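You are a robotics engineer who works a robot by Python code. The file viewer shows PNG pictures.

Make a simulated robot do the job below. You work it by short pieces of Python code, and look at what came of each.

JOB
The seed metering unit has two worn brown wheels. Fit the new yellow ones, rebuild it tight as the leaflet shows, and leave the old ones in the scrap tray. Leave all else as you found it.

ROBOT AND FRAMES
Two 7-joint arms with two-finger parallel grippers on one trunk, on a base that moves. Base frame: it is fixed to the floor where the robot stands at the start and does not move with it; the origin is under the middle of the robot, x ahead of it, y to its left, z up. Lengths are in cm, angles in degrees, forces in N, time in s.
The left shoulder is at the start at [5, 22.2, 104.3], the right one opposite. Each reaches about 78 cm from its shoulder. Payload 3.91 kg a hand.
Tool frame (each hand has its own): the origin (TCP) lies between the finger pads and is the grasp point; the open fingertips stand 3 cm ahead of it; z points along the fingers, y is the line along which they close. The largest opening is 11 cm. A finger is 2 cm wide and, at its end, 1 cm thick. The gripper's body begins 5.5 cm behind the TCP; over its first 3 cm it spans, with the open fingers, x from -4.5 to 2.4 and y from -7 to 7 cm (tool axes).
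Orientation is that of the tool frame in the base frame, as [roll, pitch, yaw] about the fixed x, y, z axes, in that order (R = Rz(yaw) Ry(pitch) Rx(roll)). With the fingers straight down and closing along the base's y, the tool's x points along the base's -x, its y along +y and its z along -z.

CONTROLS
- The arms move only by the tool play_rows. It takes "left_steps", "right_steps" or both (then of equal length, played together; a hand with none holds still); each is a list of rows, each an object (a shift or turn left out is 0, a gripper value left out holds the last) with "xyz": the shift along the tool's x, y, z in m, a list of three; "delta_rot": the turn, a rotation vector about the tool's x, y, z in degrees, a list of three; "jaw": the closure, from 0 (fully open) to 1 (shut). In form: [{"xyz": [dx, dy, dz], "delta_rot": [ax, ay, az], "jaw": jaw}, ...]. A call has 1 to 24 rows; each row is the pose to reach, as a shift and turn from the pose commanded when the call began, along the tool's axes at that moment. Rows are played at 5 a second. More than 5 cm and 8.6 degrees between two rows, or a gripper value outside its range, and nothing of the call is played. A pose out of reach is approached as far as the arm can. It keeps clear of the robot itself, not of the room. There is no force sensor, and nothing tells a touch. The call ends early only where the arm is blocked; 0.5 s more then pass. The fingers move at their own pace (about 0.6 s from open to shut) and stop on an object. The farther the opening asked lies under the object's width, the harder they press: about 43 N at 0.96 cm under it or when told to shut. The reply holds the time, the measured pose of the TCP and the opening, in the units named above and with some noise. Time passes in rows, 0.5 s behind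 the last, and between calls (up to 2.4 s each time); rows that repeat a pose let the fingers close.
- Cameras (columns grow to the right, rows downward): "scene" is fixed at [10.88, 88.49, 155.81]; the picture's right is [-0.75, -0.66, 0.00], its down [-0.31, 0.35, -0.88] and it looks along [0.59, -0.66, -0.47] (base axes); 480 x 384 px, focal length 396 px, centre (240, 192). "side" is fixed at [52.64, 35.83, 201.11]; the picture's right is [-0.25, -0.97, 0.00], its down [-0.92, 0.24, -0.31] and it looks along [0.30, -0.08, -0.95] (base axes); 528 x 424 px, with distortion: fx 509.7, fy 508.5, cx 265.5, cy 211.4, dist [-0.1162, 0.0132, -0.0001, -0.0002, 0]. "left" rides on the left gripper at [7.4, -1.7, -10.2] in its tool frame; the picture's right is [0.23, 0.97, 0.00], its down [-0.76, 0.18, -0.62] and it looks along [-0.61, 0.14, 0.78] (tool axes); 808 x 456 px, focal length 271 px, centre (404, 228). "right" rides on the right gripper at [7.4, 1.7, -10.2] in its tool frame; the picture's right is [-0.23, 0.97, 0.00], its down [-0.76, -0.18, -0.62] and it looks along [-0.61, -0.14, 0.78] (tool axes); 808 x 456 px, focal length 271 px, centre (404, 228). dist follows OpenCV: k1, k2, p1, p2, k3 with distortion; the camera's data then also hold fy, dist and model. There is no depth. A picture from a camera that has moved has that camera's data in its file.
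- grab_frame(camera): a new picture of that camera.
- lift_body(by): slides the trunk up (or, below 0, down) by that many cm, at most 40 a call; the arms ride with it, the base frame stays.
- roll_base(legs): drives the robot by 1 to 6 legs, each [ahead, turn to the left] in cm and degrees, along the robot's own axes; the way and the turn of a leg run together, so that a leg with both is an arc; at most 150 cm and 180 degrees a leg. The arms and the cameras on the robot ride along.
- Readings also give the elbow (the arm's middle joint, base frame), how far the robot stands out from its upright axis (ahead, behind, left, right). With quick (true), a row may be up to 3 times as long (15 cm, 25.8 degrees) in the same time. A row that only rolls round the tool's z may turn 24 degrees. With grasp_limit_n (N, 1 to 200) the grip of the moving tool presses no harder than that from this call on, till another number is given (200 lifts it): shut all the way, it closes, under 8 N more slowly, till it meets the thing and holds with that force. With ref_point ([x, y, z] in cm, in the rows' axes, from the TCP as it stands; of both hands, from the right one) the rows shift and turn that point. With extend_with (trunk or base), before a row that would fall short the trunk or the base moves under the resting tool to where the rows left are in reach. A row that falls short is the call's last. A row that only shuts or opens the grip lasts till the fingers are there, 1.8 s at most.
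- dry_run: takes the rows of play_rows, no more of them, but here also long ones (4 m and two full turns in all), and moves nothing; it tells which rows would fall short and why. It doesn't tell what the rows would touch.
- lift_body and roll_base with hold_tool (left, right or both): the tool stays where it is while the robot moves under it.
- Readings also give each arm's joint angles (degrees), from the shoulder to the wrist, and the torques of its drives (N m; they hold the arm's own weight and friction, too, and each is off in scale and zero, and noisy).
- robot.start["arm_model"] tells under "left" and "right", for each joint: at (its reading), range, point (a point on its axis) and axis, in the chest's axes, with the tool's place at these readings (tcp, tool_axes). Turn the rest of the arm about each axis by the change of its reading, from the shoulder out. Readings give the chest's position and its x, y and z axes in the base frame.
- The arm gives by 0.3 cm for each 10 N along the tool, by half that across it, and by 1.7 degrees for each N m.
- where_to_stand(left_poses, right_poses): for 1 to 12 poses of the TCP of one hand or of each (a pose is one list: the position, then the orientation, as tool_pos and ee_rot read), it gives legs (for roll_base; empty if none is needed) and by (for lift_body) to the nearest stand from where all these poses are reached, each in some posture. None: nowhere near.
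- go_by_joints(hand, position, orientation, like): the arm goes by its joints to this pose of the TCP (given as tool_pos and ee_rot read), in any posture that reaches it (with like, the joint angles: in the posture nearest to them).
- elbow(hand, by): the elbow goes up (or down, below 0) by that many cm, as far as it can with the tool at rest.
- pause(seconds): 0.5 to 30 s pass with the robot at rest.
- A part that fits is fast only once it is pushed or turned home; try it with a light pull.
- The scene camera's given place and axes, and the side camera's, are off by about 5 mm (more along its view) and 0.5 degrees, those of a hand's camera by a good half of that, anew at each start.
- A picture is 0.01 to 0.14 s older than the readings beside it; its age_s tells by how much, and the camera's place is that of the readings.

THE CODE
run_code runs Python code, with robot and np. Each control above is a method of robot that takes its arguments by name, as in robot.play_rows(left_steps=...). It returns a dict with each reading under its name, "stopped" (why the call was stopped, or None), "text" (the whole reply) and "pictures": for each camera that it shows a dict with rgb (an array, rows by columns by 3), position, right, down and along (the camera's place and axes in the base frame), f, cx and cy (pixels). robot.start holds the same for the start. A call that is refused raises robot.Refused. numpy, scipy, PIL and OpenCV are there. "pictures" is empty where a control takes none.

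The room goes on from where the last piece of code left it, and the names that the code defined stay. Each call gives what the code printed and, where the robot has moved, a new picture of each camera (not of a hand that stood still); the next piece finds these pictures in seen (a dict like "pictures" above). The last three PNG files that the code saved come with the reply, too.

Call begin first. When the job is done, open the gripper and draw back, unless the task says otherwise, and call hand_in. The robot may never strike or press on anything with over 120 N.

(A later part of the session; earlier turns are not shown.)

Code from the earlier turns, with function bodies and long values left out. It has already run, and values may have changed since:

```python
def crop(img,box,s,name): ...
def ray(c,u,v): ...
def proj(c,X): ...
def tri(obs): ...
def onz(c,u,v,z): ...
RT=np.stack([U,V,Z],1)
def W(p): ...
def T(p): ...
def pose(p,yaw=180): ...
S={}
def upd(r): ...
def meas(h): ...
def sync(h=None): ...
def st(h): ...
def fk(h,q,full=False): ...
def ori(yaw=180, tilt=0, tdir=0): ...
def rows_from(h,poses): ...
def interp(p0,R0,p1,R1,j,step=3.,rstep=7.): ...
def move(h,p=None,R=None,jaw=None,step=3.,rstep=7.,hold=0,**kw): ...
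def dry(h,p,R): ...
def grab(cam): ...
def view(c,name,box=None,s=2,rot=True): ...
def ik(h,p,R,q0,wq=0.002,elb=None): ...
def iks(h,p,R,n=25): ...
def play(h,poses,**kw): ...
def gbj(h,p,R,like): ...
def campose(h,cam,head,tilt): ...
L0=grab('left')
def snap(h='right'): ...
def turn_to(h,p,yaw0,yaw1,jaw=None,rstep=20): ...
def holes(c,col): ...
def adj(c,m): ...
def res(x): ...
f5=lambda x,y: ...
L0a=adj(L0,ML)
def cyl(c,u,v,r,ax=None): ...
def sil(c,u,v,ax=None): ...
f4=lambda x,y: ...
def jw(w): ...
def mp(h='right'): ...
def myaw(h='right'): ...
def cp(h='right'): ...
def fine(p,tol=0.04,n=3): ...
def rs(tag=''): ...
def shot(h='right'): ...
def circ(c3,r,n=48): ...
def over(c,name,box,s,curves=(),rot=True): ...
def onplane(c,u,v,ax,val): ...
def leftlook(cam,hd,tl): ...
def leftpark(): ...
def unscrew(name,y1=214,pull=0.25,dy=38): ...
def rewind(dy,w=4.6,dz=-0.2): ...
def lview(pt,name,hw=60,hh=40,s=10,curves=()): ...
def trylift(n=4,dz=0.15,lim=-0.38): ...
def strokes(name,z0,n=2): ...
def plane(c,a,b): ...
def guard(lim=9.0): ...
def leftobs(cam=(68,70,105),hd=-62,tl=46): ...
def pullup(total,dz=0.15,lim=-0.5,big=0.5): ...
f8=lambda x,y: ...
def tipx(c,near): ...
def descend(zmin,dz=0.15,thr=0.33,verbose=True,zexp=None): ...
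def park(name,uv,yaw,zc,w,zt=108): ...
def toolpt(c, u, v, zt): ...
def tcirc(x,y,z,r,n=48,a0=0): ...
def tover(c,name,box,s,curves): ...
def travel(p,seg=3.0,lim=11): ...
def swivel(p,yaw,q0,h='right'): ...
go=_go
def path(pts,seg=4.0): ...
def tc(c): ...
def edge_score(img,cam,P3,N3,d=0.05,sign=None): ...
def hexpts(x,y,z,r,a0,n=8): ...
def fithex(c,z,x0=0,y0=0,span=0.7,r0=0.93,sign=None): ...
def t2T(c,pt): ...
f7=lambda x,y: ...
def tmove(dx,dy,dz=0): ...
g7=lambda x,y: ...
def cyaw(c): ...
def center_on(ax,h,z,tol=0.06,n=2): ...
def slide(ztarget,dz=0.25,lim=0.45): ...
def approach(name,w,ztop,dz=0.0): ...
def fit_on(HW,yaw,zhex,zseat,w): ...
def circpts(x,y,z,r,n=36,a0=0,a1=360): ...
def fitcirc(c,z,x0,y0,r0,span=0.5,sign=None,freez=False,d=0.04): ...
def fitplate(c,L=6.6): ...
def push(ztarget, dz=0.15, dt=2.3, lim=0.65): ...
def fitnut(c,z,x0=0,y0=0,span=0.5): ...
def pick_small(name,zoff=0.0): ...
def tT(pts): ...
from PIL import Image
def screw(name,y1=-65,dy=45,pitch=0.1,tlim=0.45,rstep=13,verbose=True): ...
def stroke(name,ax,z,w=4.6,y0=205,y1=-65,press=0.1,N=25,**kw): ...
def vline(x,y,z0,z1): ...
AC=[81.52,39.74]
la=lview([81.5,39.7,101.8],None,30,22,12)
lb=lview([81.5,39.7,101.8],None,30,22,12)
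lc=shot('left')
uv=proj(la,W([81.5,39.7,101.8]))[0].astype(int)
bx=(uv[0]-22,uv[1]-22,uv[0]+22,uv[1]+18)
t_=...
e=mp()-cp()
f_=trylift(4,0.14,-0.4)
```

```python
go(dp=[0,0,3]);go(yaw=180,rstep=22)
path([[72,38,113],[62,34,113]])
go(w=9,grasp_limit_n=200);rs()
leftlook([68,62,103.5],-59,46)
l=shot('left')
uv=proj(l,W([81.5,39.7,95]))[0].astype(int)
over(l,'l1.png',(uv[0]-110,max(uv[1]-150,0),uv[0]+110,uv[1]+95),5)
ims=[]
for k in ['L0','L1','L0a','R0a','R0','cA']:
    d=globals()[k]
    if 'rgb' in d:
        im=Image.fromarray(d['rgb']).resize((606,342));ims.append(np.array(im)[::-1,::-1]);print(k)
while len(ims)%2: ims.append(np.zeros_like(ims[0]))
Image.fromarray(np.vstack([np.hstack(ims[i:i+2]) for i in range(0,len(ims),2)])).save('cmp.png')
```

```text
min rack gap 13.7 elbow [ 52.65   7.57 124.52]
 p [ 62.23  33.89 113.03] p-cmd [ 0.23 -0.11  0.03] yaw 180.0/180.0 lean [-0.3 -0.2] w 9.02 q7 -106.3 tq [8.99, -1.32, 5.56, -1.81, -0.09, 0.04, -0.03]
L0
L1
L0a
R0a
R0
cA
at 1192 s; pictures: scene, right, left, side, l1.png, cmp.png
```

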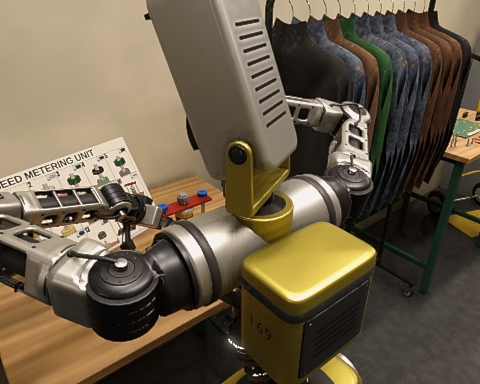

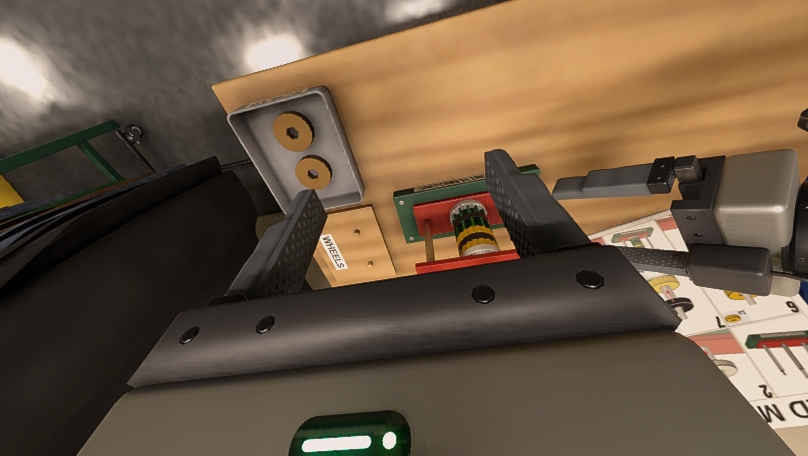

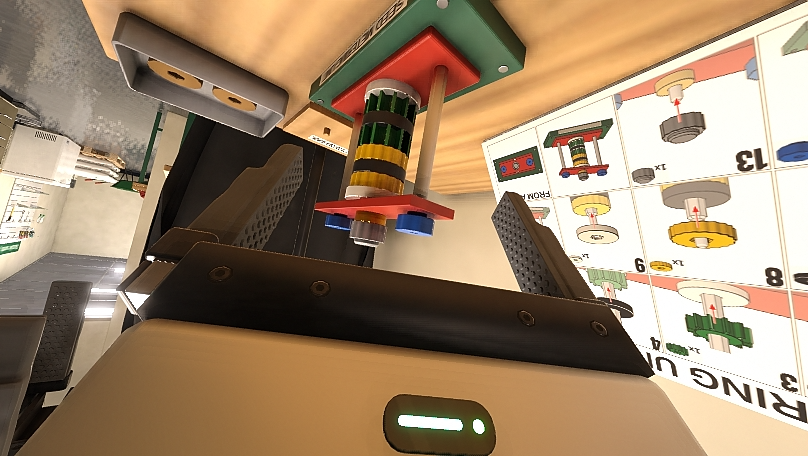

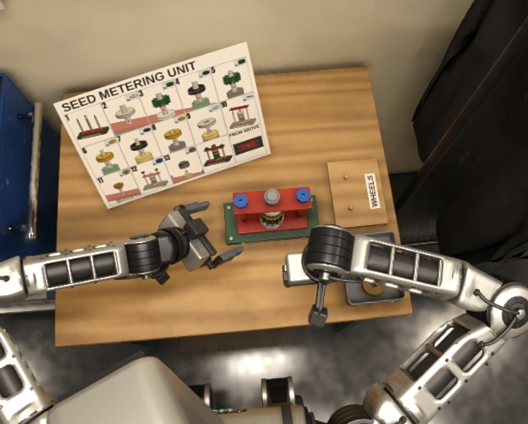

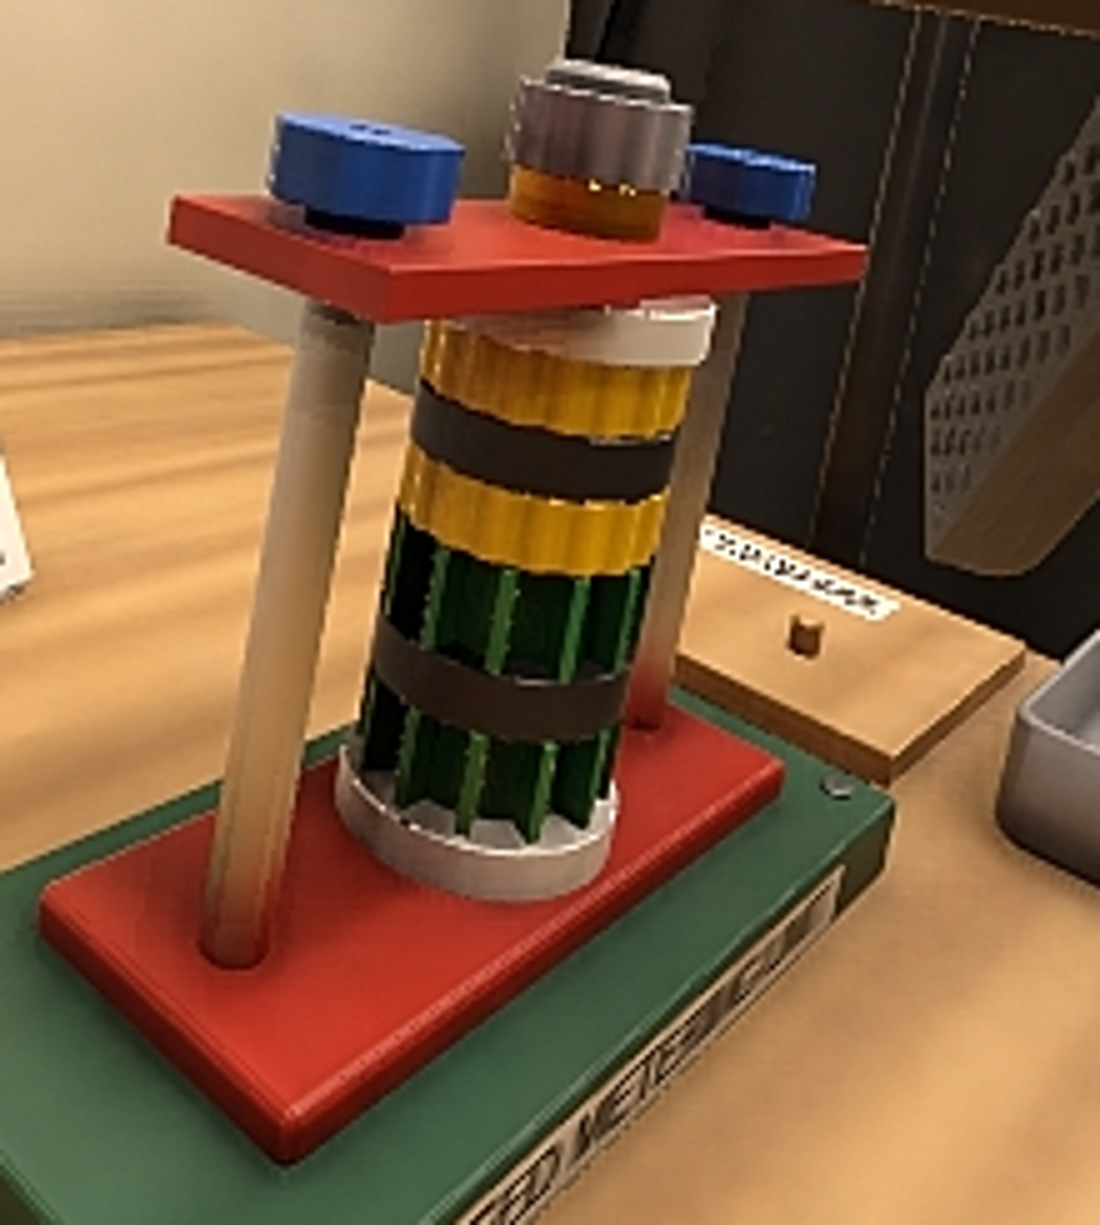

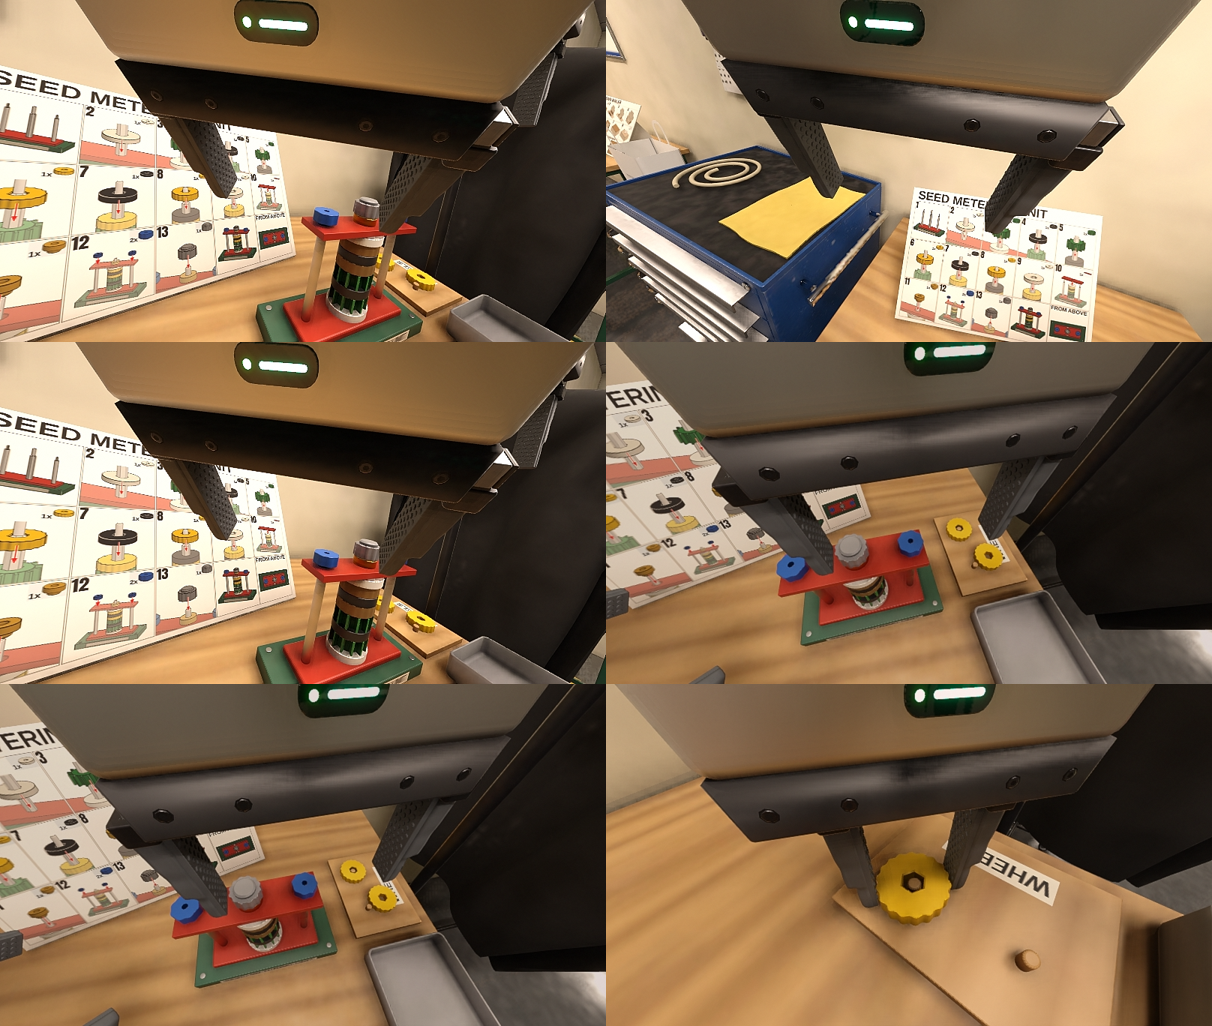

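```python
al=RT.T@np.array(L0['along']);print(T(np.array(L0['position'])),al,np.degrees(np.arctan2(al[1],al[0])),np.degrees(np.arcsin(-al[2])))
l=shot('left');al=RT.T@np.array(l['along']);print(T(np.array(l['position'])),al)
print(T(meas('left')[0]))
Rc=lambda c:np.array([c['right'],c['down'],c['along']]).T
lr=snap('left');pl,Rl=meas('left')
Rrel=Rl.T@Rc(lr);prel=Rl.T@(np.array(lr['position'])-pl)
Rt=Rc(L0)@Rrel.T;pt=np.array(L0['position'])-Rt@prel
print('target TCP',T(pt),(RT.T@Rt).round(2), 'now',(RT.T@Rl).round(2))
for s_ in (-1,1): print('tip',T(pt+Rt@np.array([0,s_*6.5,3])))
```

```text
[ 63.64  60.9  108.19] [ 0.86 -0.5  -0.11] -30.33423526465669 6.407556781451136
[ 67.94  62.39 103.57] [ 0.62 -0.78 -0.11]
[ 75.56  52.17 101.84]
target TCP [ 74.37  54.48 106.47] [[-0.55  0.62  0.56]
 [ 0.43  0.78 -0.45]
 [-0.72 -0.01 -0.7 ]] now [[-0.36  0.86  0.37]
 [ 0.59  0.52 -0.62]
 [-0.72 -0.   -0.69]]
tip [ 71.99  48.04 104.46]
tip [ 80.09  58.2  104.3 ]
at 1192 s; pictures: none, as the robot has not moved
```

```python
move('left',T(pt),Rt,step=2,rstep=6,hold=2)
l=shot('left')
def crop(c):
    uv=proj(c,W([81.5,42,99]))[0].astype(int);return over(c,None,(uv[0]-55,uv[1]-60,uv[0]+55,uv[1]+50),7)
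Image.fromarray(np.hstack([crop(L0a),crop(l)])).save('cmp.png')
```

```text
at 1194 s; pictures: scene, left, side, cmp.png
```

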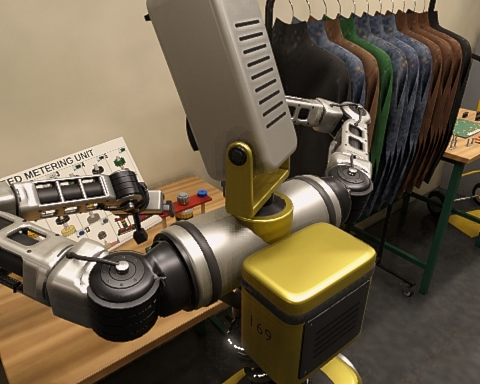

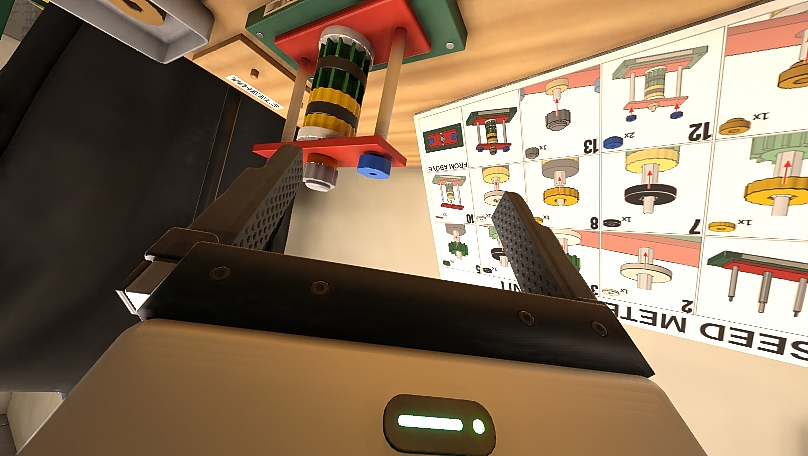

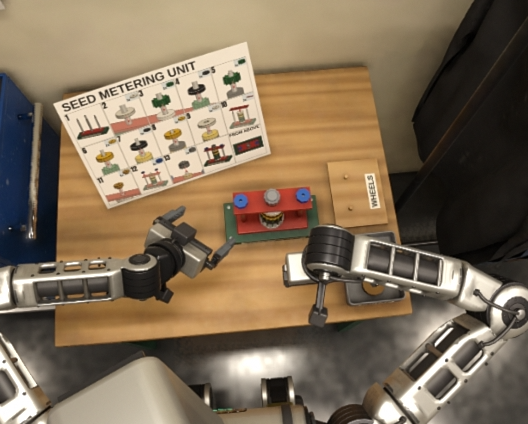

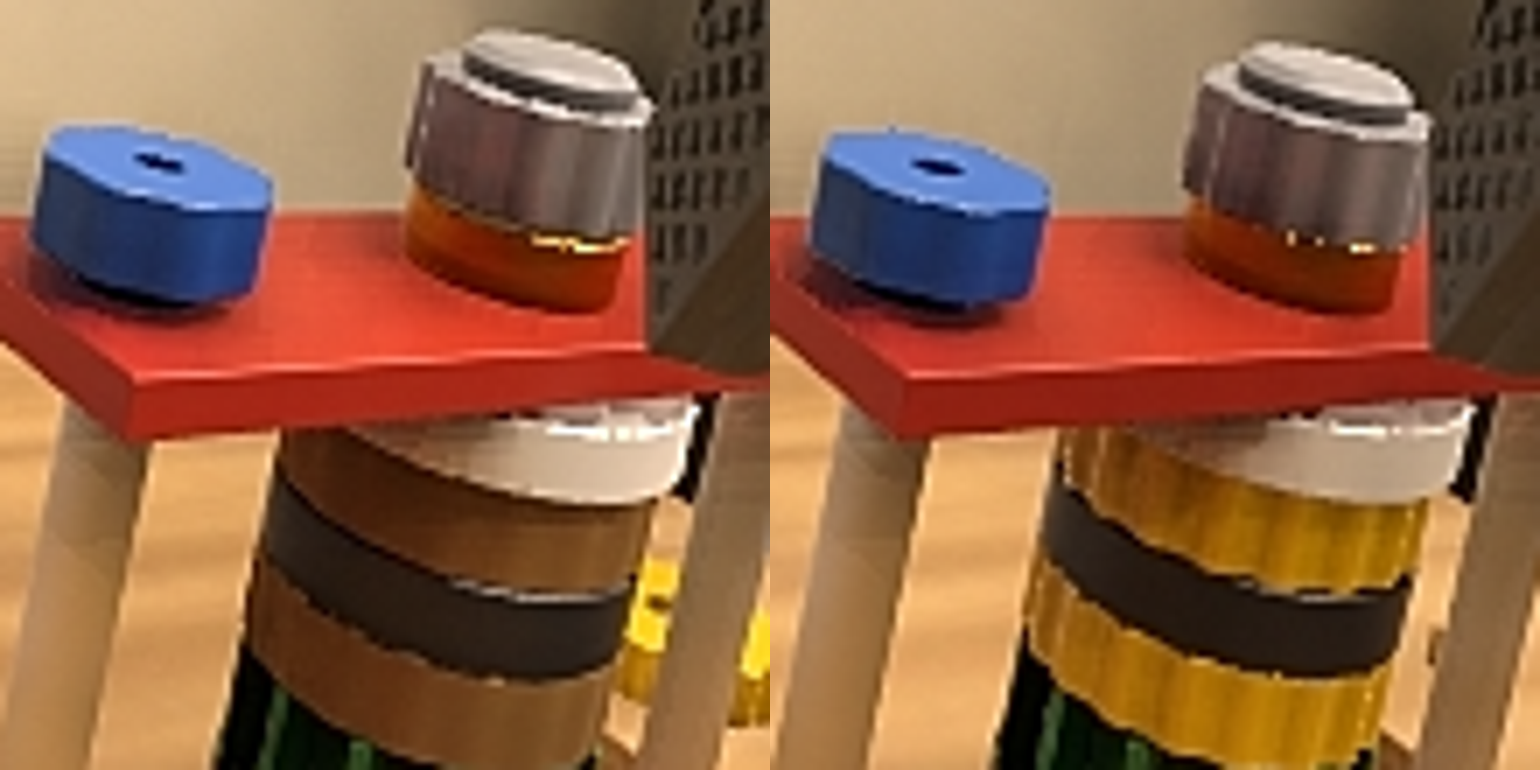

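```python
leftlook([68,67,104.5],-64,46)
go(w=5.0);path([[72,38,113],[AC[0],AC[1],110]]);go(yaw=104,rstep=22)
go([AC[0],AC[1],106]);go([AC[0],AC[1],104.35],step=0.8,hold=1);rs()
c=shot();tover(c,'r1.png',(335,100,465,235),6,[tcirc(0.0,-0.1,1.5,1.64)])
lview([81.5,39.7,101.8],'l1.png',45,34,12)
```

```text
min rack gap 14.7 elbow [ 62.17  19.33 124.05]
 p [ 81.69  39.7  104.35] p-cmd [ 0.17 -0.04  0.  ] yaw 104.1/104.0 lean [-0.  -0.2] w 5.03 q7 -52.9 tq [14.21, 0.43, 6.67, 0.08, -0.13, -0.01, 0.01]
at 1204 s; pictures: scene, right, left, side, r1.png, l1.png
```

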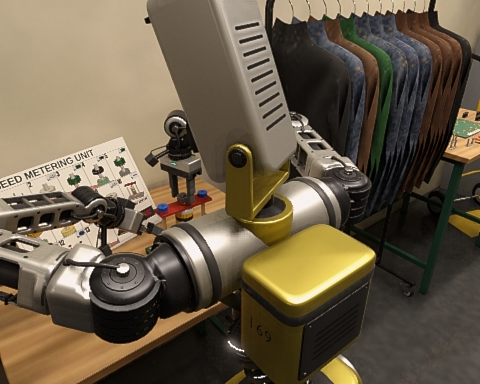

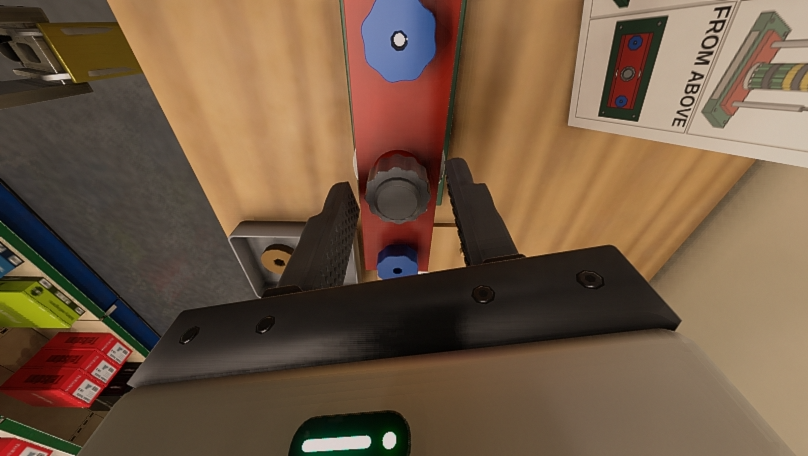

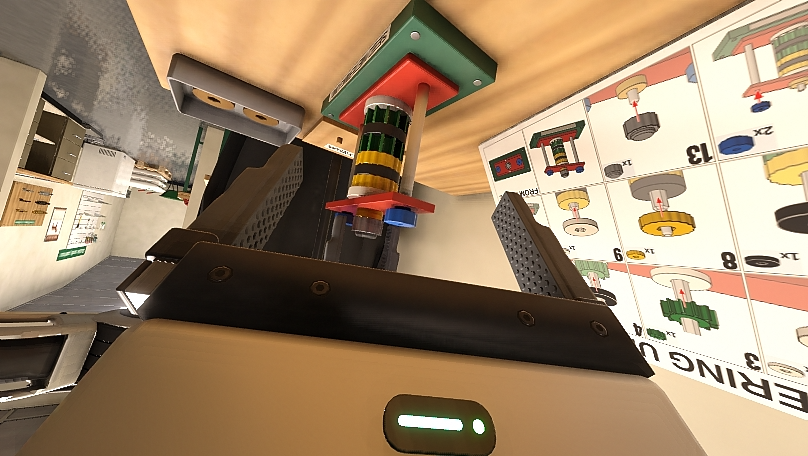

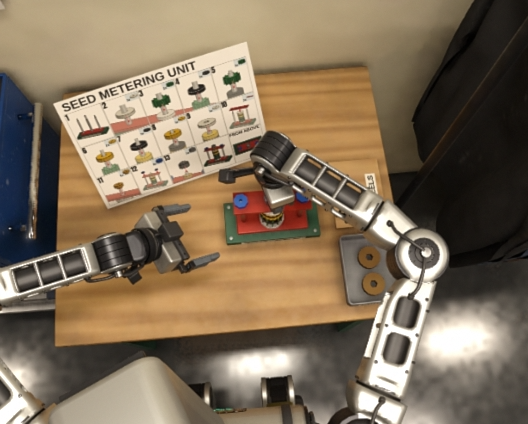

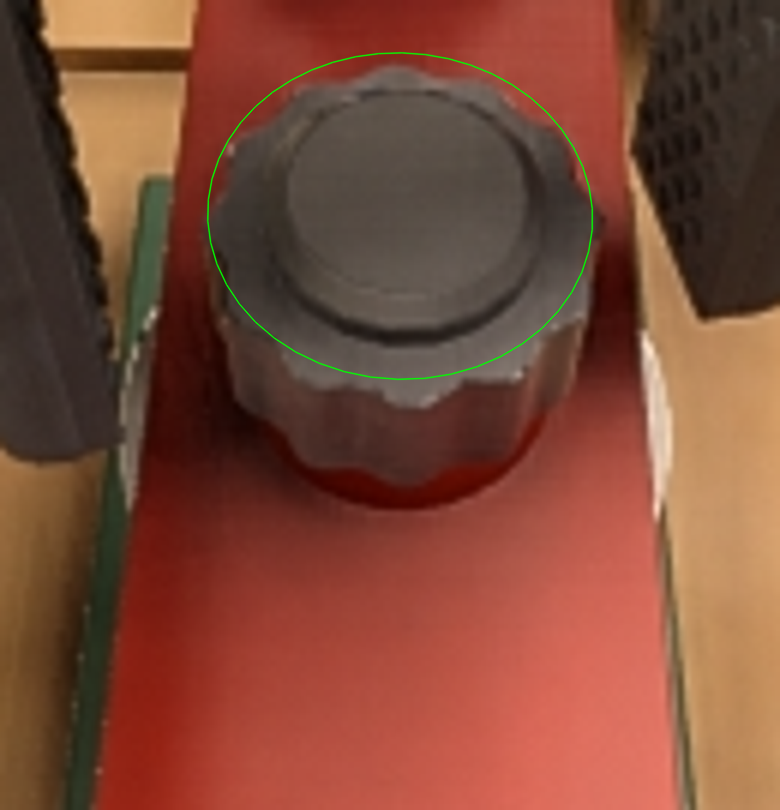

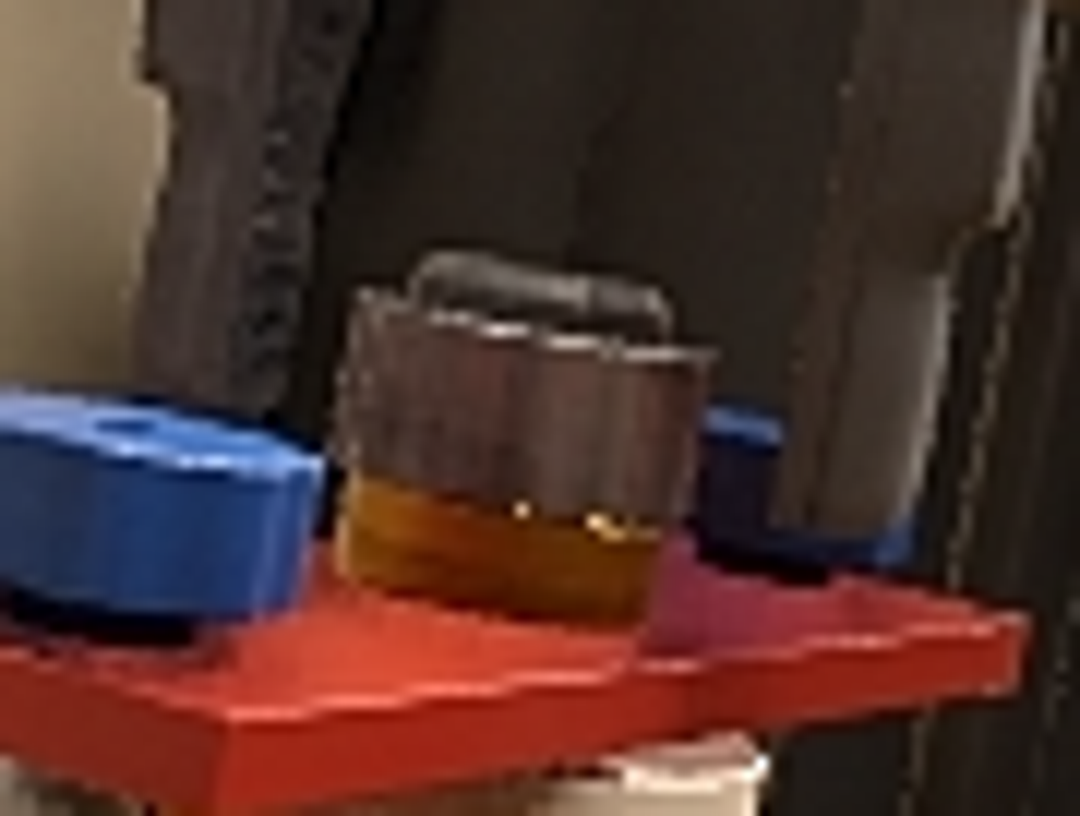

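```python
tmove(0.04,-0.08);go(w=0,grasp_limit_n=30);rs('grip')
uv=proj(shot('left'),W([81.5,39.7,102.2]))[0].astype(int);BX=(uv[0]-20,uv[1]-22,uv[0]+20,uv[1]+20)
def cv(): return over(shot('left'),None,BX,6)
def sheet(ims,name='cmp.png',n=6):
    ims=list(ims)
    while len(ims)%n: ims.append(np.zeros_like(ims[0]))
    Image.fromarray(np.vstack([np.hstack(ims[i:i+n]) for i in range(0,len(ims),n)])).save(name)
ims=[cv()];z0=mp()[2]
for k in range(11):
    go(dp=[0,0,0.1],hold=1);rs('pull');ims.append(cv())
    if (mp()-cp())[2]<-0.75: break
sheet(ims)
```

```text
grip p [ 81.49  39.6  104.3 ] p-cmd [ 0.06 -0.16 -0.05] yaw 104.1/104.0 lean [-0.1 -0.1] w 3.25 q7 -52.6 tq [14.34, 0.92, 6.51, -0.01, -0.02, 0.38, -0.07]
pull p [ 81.49  39.6  104.3 ] p-cmd [ 0.06 -0.16 -0.15] yaw 104.1/104.0 lean [ 0.  -0.1] w 3.25 q7 -52.5 tq [15.16, 0.82, 6.59, 0.69, 0.46, 0.66, 0.04]
pull p [ 81.49  39.61 104.3 ] p-cmd [ 0.06 -0.15 -0.25] yaw 104.1/104.0 lean [ 0.  -0.1] w 3.25 q7 -52.4 tq [15.84, 0.75, 7.43, 0.27, 0.4, 0.75, -0.02]
pull p [ 81.49  39.61 104.3 ] p-cmd [ 0.06 -0.15 -0.35] yaw 104.0/104.0 lean [ 0.  -0.1] w 3.25 q7 -52.4 tq [17.99, 0.27, 8.34, -0.06, 0.44, 1.01, -0.05]
pull p [ 81.49  39.61 104.3 ] p-cmd [ 0.06 -0.15 -0.45] yaw 104.0/104.0 lean [-0.1 -0.1] w 3.25 q7 -52.4 tq [18.51, 0.13, 8.64, -0.21, 0.47, 1.05, -0.01]
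pull p [ 81.49  39.6  104.3 ] p-cmd [ 0.06 -0.16 -0.55] yaw 104.0/104.0 lean [-0.1 -0.1] w 3.25 q7 -52.4 tq [18.08, 0.36, 8.83, -0.13, 0.4, 0.98, -0.03]
pull p [ 81.5   39.6  104.33] p-cmd [ 0.07 -0.16 -0.62] yaw 104.1/104.0 lean [-0.3 -0.1] w 3.25 q7 -52.6 tq [18.76, 0.71, 9.32, -0.75, -0.01, 0.92, -0.1]
pull p [ 81.56  39.78 104.29] p-cmd [ 0.12  0.02 -0.76] yaw 104.1/104.0 lean [-0.3 -0.1] w 3.25 q7 -52.6 tq [19.37, 1.14, 8.98, -0.52, -0.03, 0.93, -0.04]
at 1209 s; pictures: scene, right, side, cmp.png
```

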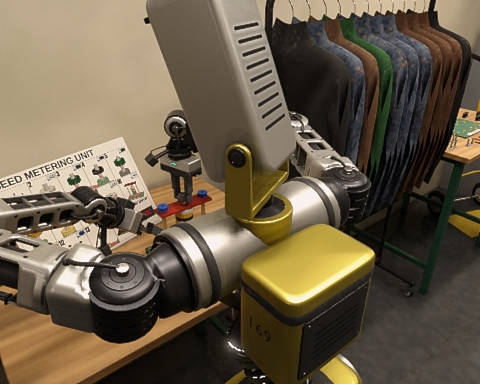

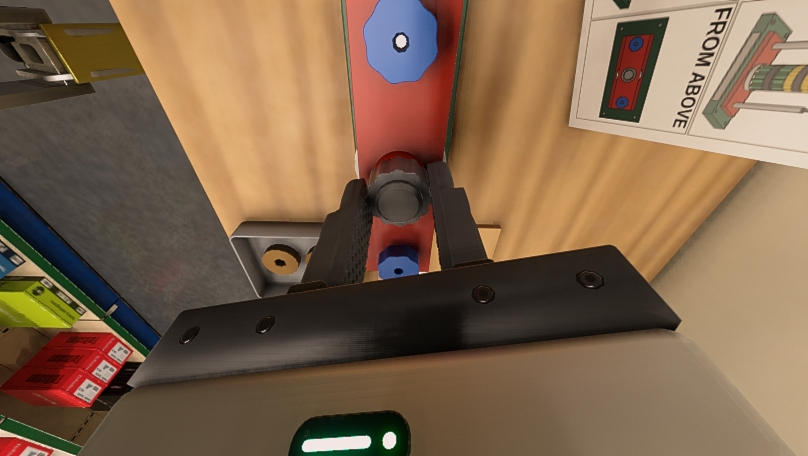

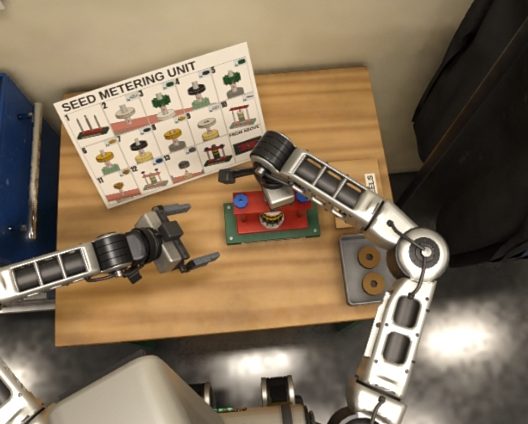

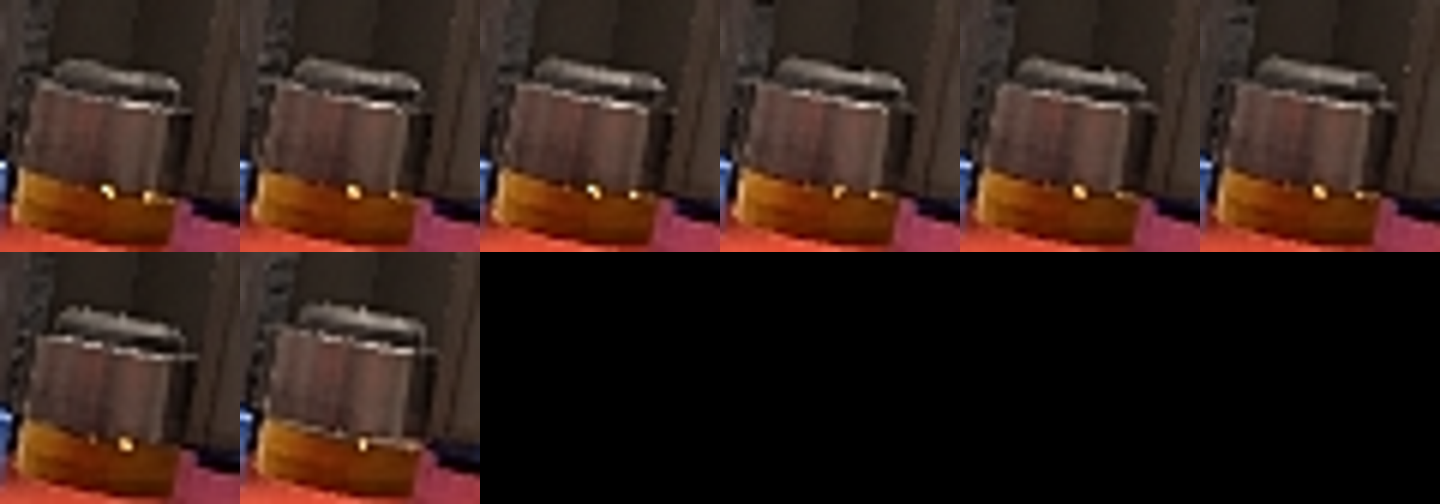

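```python
ims=[cv()]
for k in range(17):
    go(dp=[0,0,0.12],hold=1);e=mp()-cp();print(mp(),e,S['right_joint torques']);ims.append(cv())
    if e[2]<-1.1 or S['right_joint torques'][0]>23.5 or mp()[2]>105.5: break
sheet(ims)
```

```text
[ 81.45  39.71 104.71] [ 0.02 -0.05 -0.46] [20.26, 0.94, 10.29, -0.86, -0.32, 0.28, -0.04]
[ 81.52  39.67 105.31] [ 0.09 -0.09  0.02] [13.23, -0.13, 6.12, -0.25, -0.18, -0.1, 0.02]
[ 81.51  39.66 105.3 ] [ 0.08 -0.1  -0.11] [13.1, 0.85, 5.87, -0.51, -0.05, 0.32, -0.02]
[ 81.51  39.66 105.3 ] [ 0.08 -0.1  -0.23] [14.75, 1.21, 6.63, -0.29, -0.07, 0.61, -0.1]
[ 81.49  39.66 105.32] [ 0.06 -0.1  -0.33] [14.68, 0.67, 6.24, 0.48, 0.3, 0.6, -0.05]
[ 81.39  39.53 105.74] [-0.04 -0.23 -0.03] [15.13, 0.79, 7.29, -0.07, -0.01, 0.06, -0.02]
at 1214 s; pictures: scene, right, side, cmp.png
```

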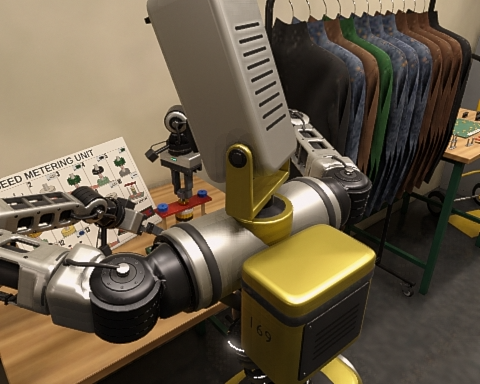

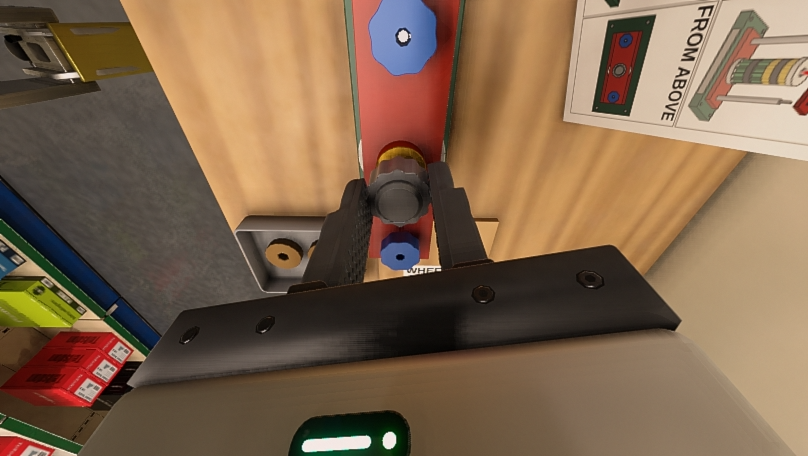

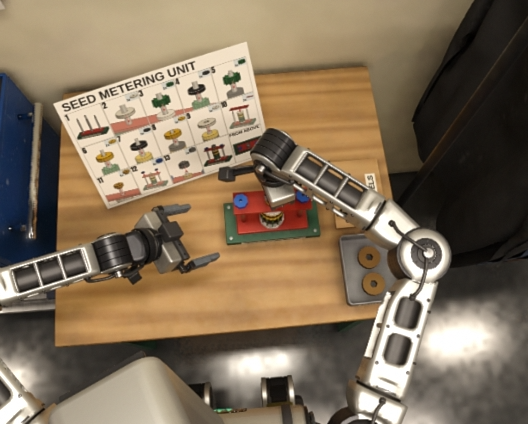

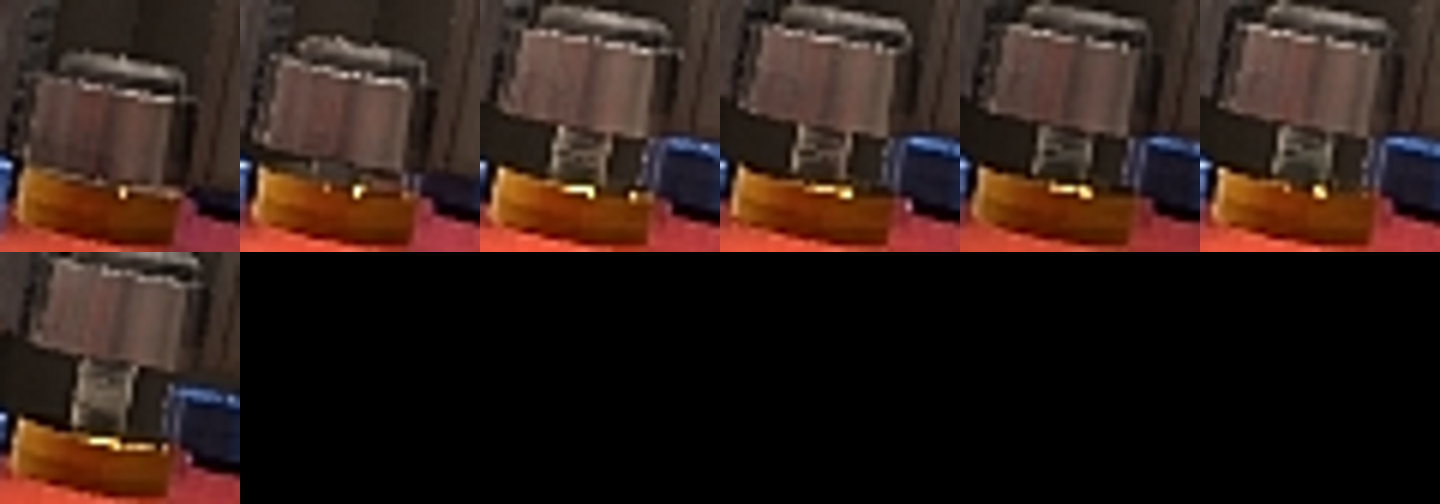

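```python
go(dp=[0.03,-0.05,0]);ims=[]
for k in range(23):
    go(dp=[0,0,-0.12],hold=1);e=mp()-cp();print(mp(),e,S['right_joint torques']);ims.append(cv())
    if e[2]>1.1 or S['right_joint torques'][0]<5.5: break
sheet(ims)
```

```text
[ 81.39  39.56 105.68] [-0.08 -0.15  0.03] [14.56, -0.13, 6.74, -0.39, -0.19, 0.0, 0.04]
[ 81.55  39.49 105.61] [ 0.09 -0.21  0.08] [14.21, 0.39, 6.49, -0.4, -0.12, 0.03, -0.04]
[ 81.53  39.49 105.58] [ 0.07 -0.22  0.17] [13.52, 1.03, 5.9, -0.33, -0.03, 0.53, -0.05]
[ 81.47  39.68 105.49] [ 0.01 -0.03  0.2 ] [13.27, 0.75, 5.51, -1.12, -0.47, 0.58, -0.04]
[ 81.47  39.68 105.45] [ 0.01 -0.03  0.28] [12.6, 0.86, 4.87, -0.74, -0.48, 0.52, 0.03]
[ 81.47  39.79 105.28] [0.01 0.08 0.23] [11.99, 0.73, 4.73, -0.15, -0.02, 0.47, -0.06]
[ 81.47  39.79 105.24] [0.01 0.08 0.31] [11.79, 0.79, 4.56, 0.17, 0.0, 0.46, -0.02]
[ 81.55  39.79 105.15] [0.09 0.08 0.34] [12.41, 0.92, 4.86, -0.52, -0.41, 0.44, -0.03]
[ 81.54  39.79 105.1 ] [0.08 0.08 0.41] [11.21, 0.54, 4.25, -0.16, -0.05, 0.38, -0.04]
[ 81.53  39.74 105.1 ] [0.07 0.03 0.53] [11.01, 0.71, 4.49, -0.33, 0.02, 0.43, -0.06]
[ 81.5   39.68 104.79] [ 0.04 -0.03  0.34] [10.21, 0.62, 3.46, -0.52, -0.34, 0.32, -0.03]
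[ 81.5   39.68 104.76] [ 0.04 -0.03  0.43] [9.58, 0.68, 3.06, -0.59, -0.42, 0.24, -0.05]
[ 81.45  39.76 104.88] [-0.02  0.05  0.67] [9.11, 0.79, 2.56, -0.4, -0.3, 0.21, -0.07]
[ 81.45  39.76 104.87] [-0.02  0.05  0.78] [8.49, 0.95, 2.86, -0.56, -0.38, 0.2, -0.03]
[ 81.45  39.76 104.83] [-0.02  0.05  0.86] [8.5, 0.88, 2.32, -0.4, -0.36, 0.17, -0.02]
[ 81.44  39.72 104.51] [-0.02  0.01  0.66] [9.25, 1.18, 3.04, -0.51, -0.44, 0.17, -0.03]
[ 81.55  39.78 104.27] [0.08 0.07 0.54] [9.18, 0.53, 3.05, 0.12, -0.06, 0.28, 0.01]
[ 81.61  39.71 104.31] [ 0.14 -0.    0.7 ] [9.23, 0.26, 2.9, -0.66, -0.39, -0.01, 0.01]
[ 81.61  39.71 104.31] [ 0.14 -0.    0.82] [7.77, 0.46, 1.94, -0.67, -0.42, 0.2, -0.07]
[ 81.61  39.71 104.31] [ 0.14 -0.    0.94] [5.54, 0.79, 0.91, -0.37, -0.46, -0.06, -0.07]
[ 81.61  39.71 104.3 ] [ 0.14 -0.    1.05] [5.49, -0.51, 0.64, -0.44, -0.41, -0.31, -0.01]
at 1224 s; pictures: scene, right, side, cmp.png
```

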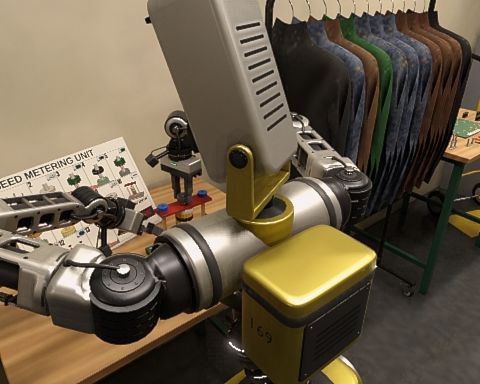

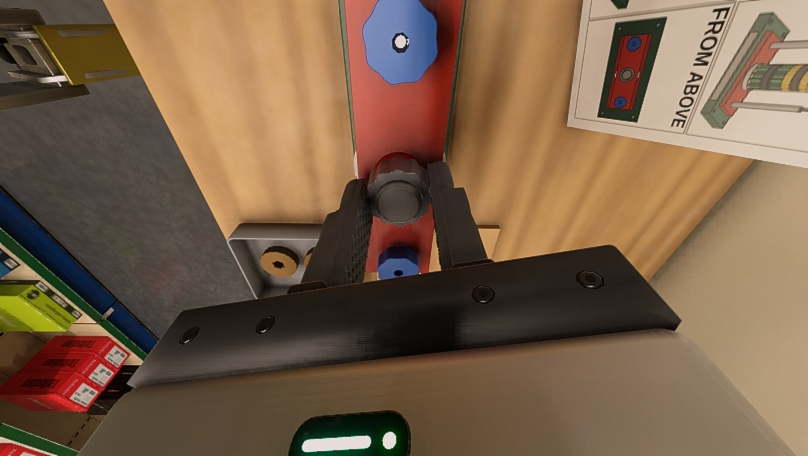

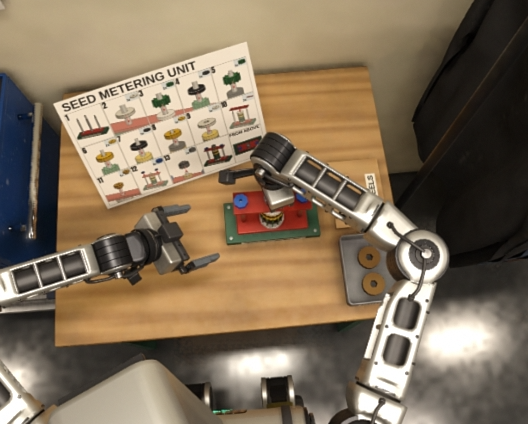

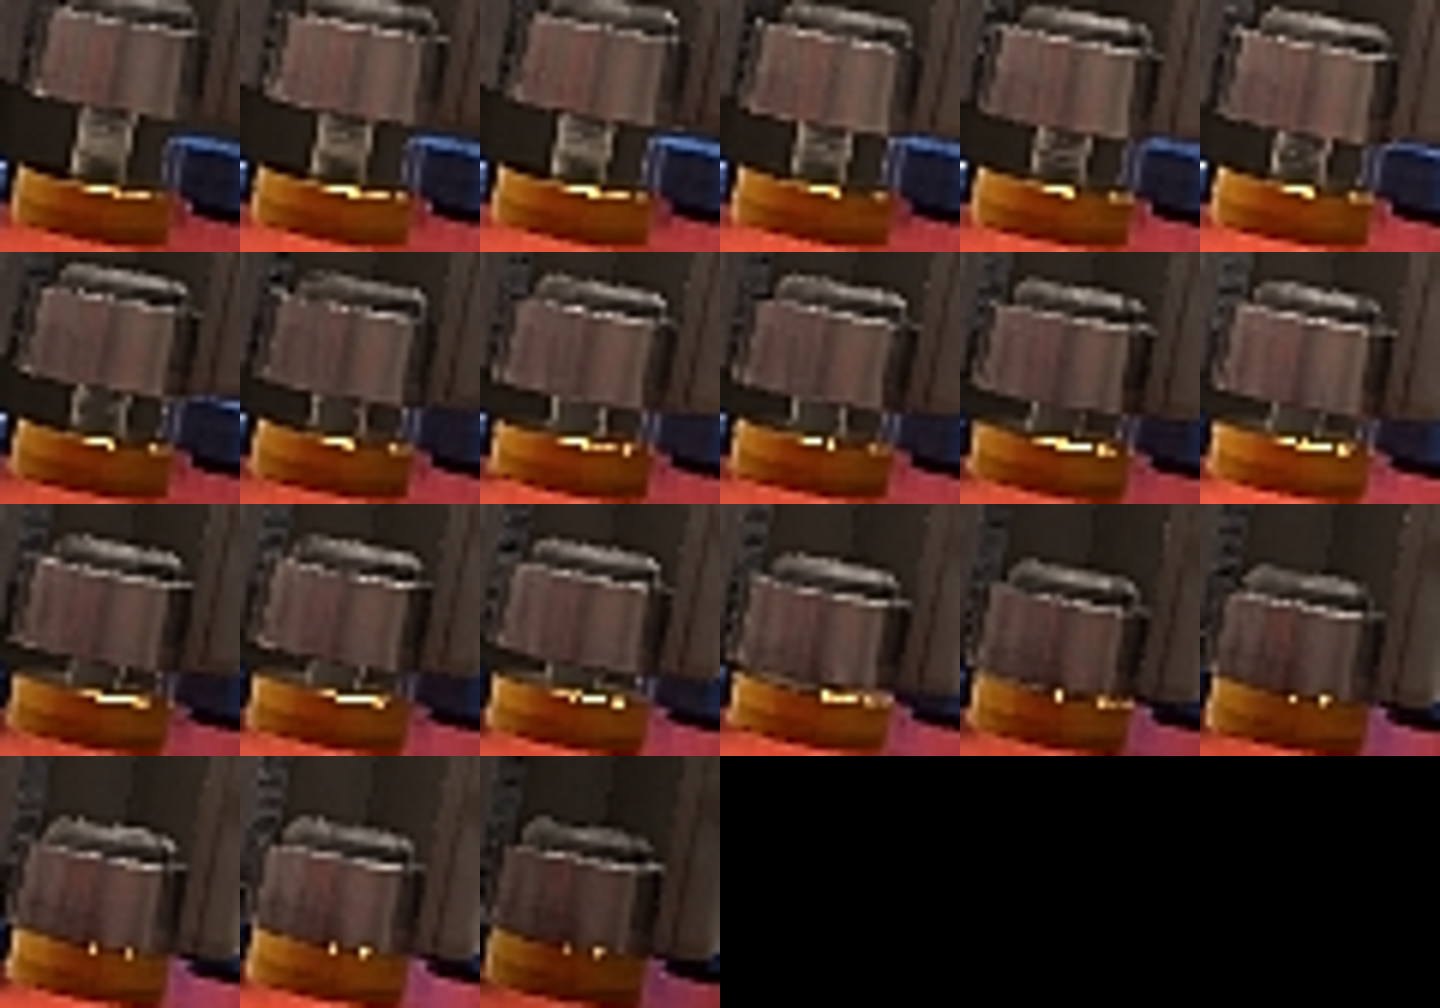

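```python
go(dp=[0,0,0.85],hold=1);rs()
go(w=5.4,hold=2);go(dp=[0,0,7],step=1.5);rs()
lview([81.5,39.7,100.8],'l1.png',60,40,9)
go(yaw=150,rstep=22)
path([[72,40,114],[64,39,115]])
go(w=10.5,grasp_limit_n=200);rs()
move('left',[72,68,110],ori(135,35,-45),step=3,rstep=6);move('left',[68,76,114],ori(160,30,-20))
print(T(meas('left')[0]),S['left_width'],T(S['right_elbow']))
s0=robot.start['pictures'];n_sc=robot.grab_frame(camera='scene')['pictures']['scene']['rgb'];n_sd=robot.grab_frame(camera='side')['pictures']['side']['rgb']
Image.fromarray(np.hstack([s0['side']['rgb'],n_sd])).resize((1584,636),Image.BICUBIC).save('a.png')
Image.fromarray(np.hstack([s0['scene']['rgb'],n_sc])).resize((1440,576),Image.BICUBIC).save('b.png')
```

```text
p [ 81.62  39.71 104.3 ] p-cmd [ 0.15 -0.    0.2 ] yaw 104.0/104.0 lean [ 0.  -0.1] w 3.25 q7 -52.5 tq [13.38, 0.29, 5.57, -0.55, -0.15, 0.14, -0.04]
 p [ 81.57  39.74 111.21] p-cmd [0.11 0.03 0.11] yaw 104.0/104.0 lean [ 0.  -0.1] w 5.41 q7 -53.8 tq [13.86, 0.13, 6.38, -0.82, -0.11, 0.03, -0.03]
min rack gap 16.3 elbow [ 56.73  11.93 126.68]
 p [ 63.9   38.87 114.89] p-cmd [-0.1  -0.13 -0.11] yaw 149.9/150.0 lean [0.1 0. ] w 10.53 q7 -71.3 tq [10.41, -0.59, 5.52, -2.0, -0.07, 0.01, -0.05]
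[ 67.83  75.9  114.28] 10.99 [ 56.62  11.86 126.31]
at 1238 s; pictures: scene, right, left, side, l1.png, a.png, b.png
```

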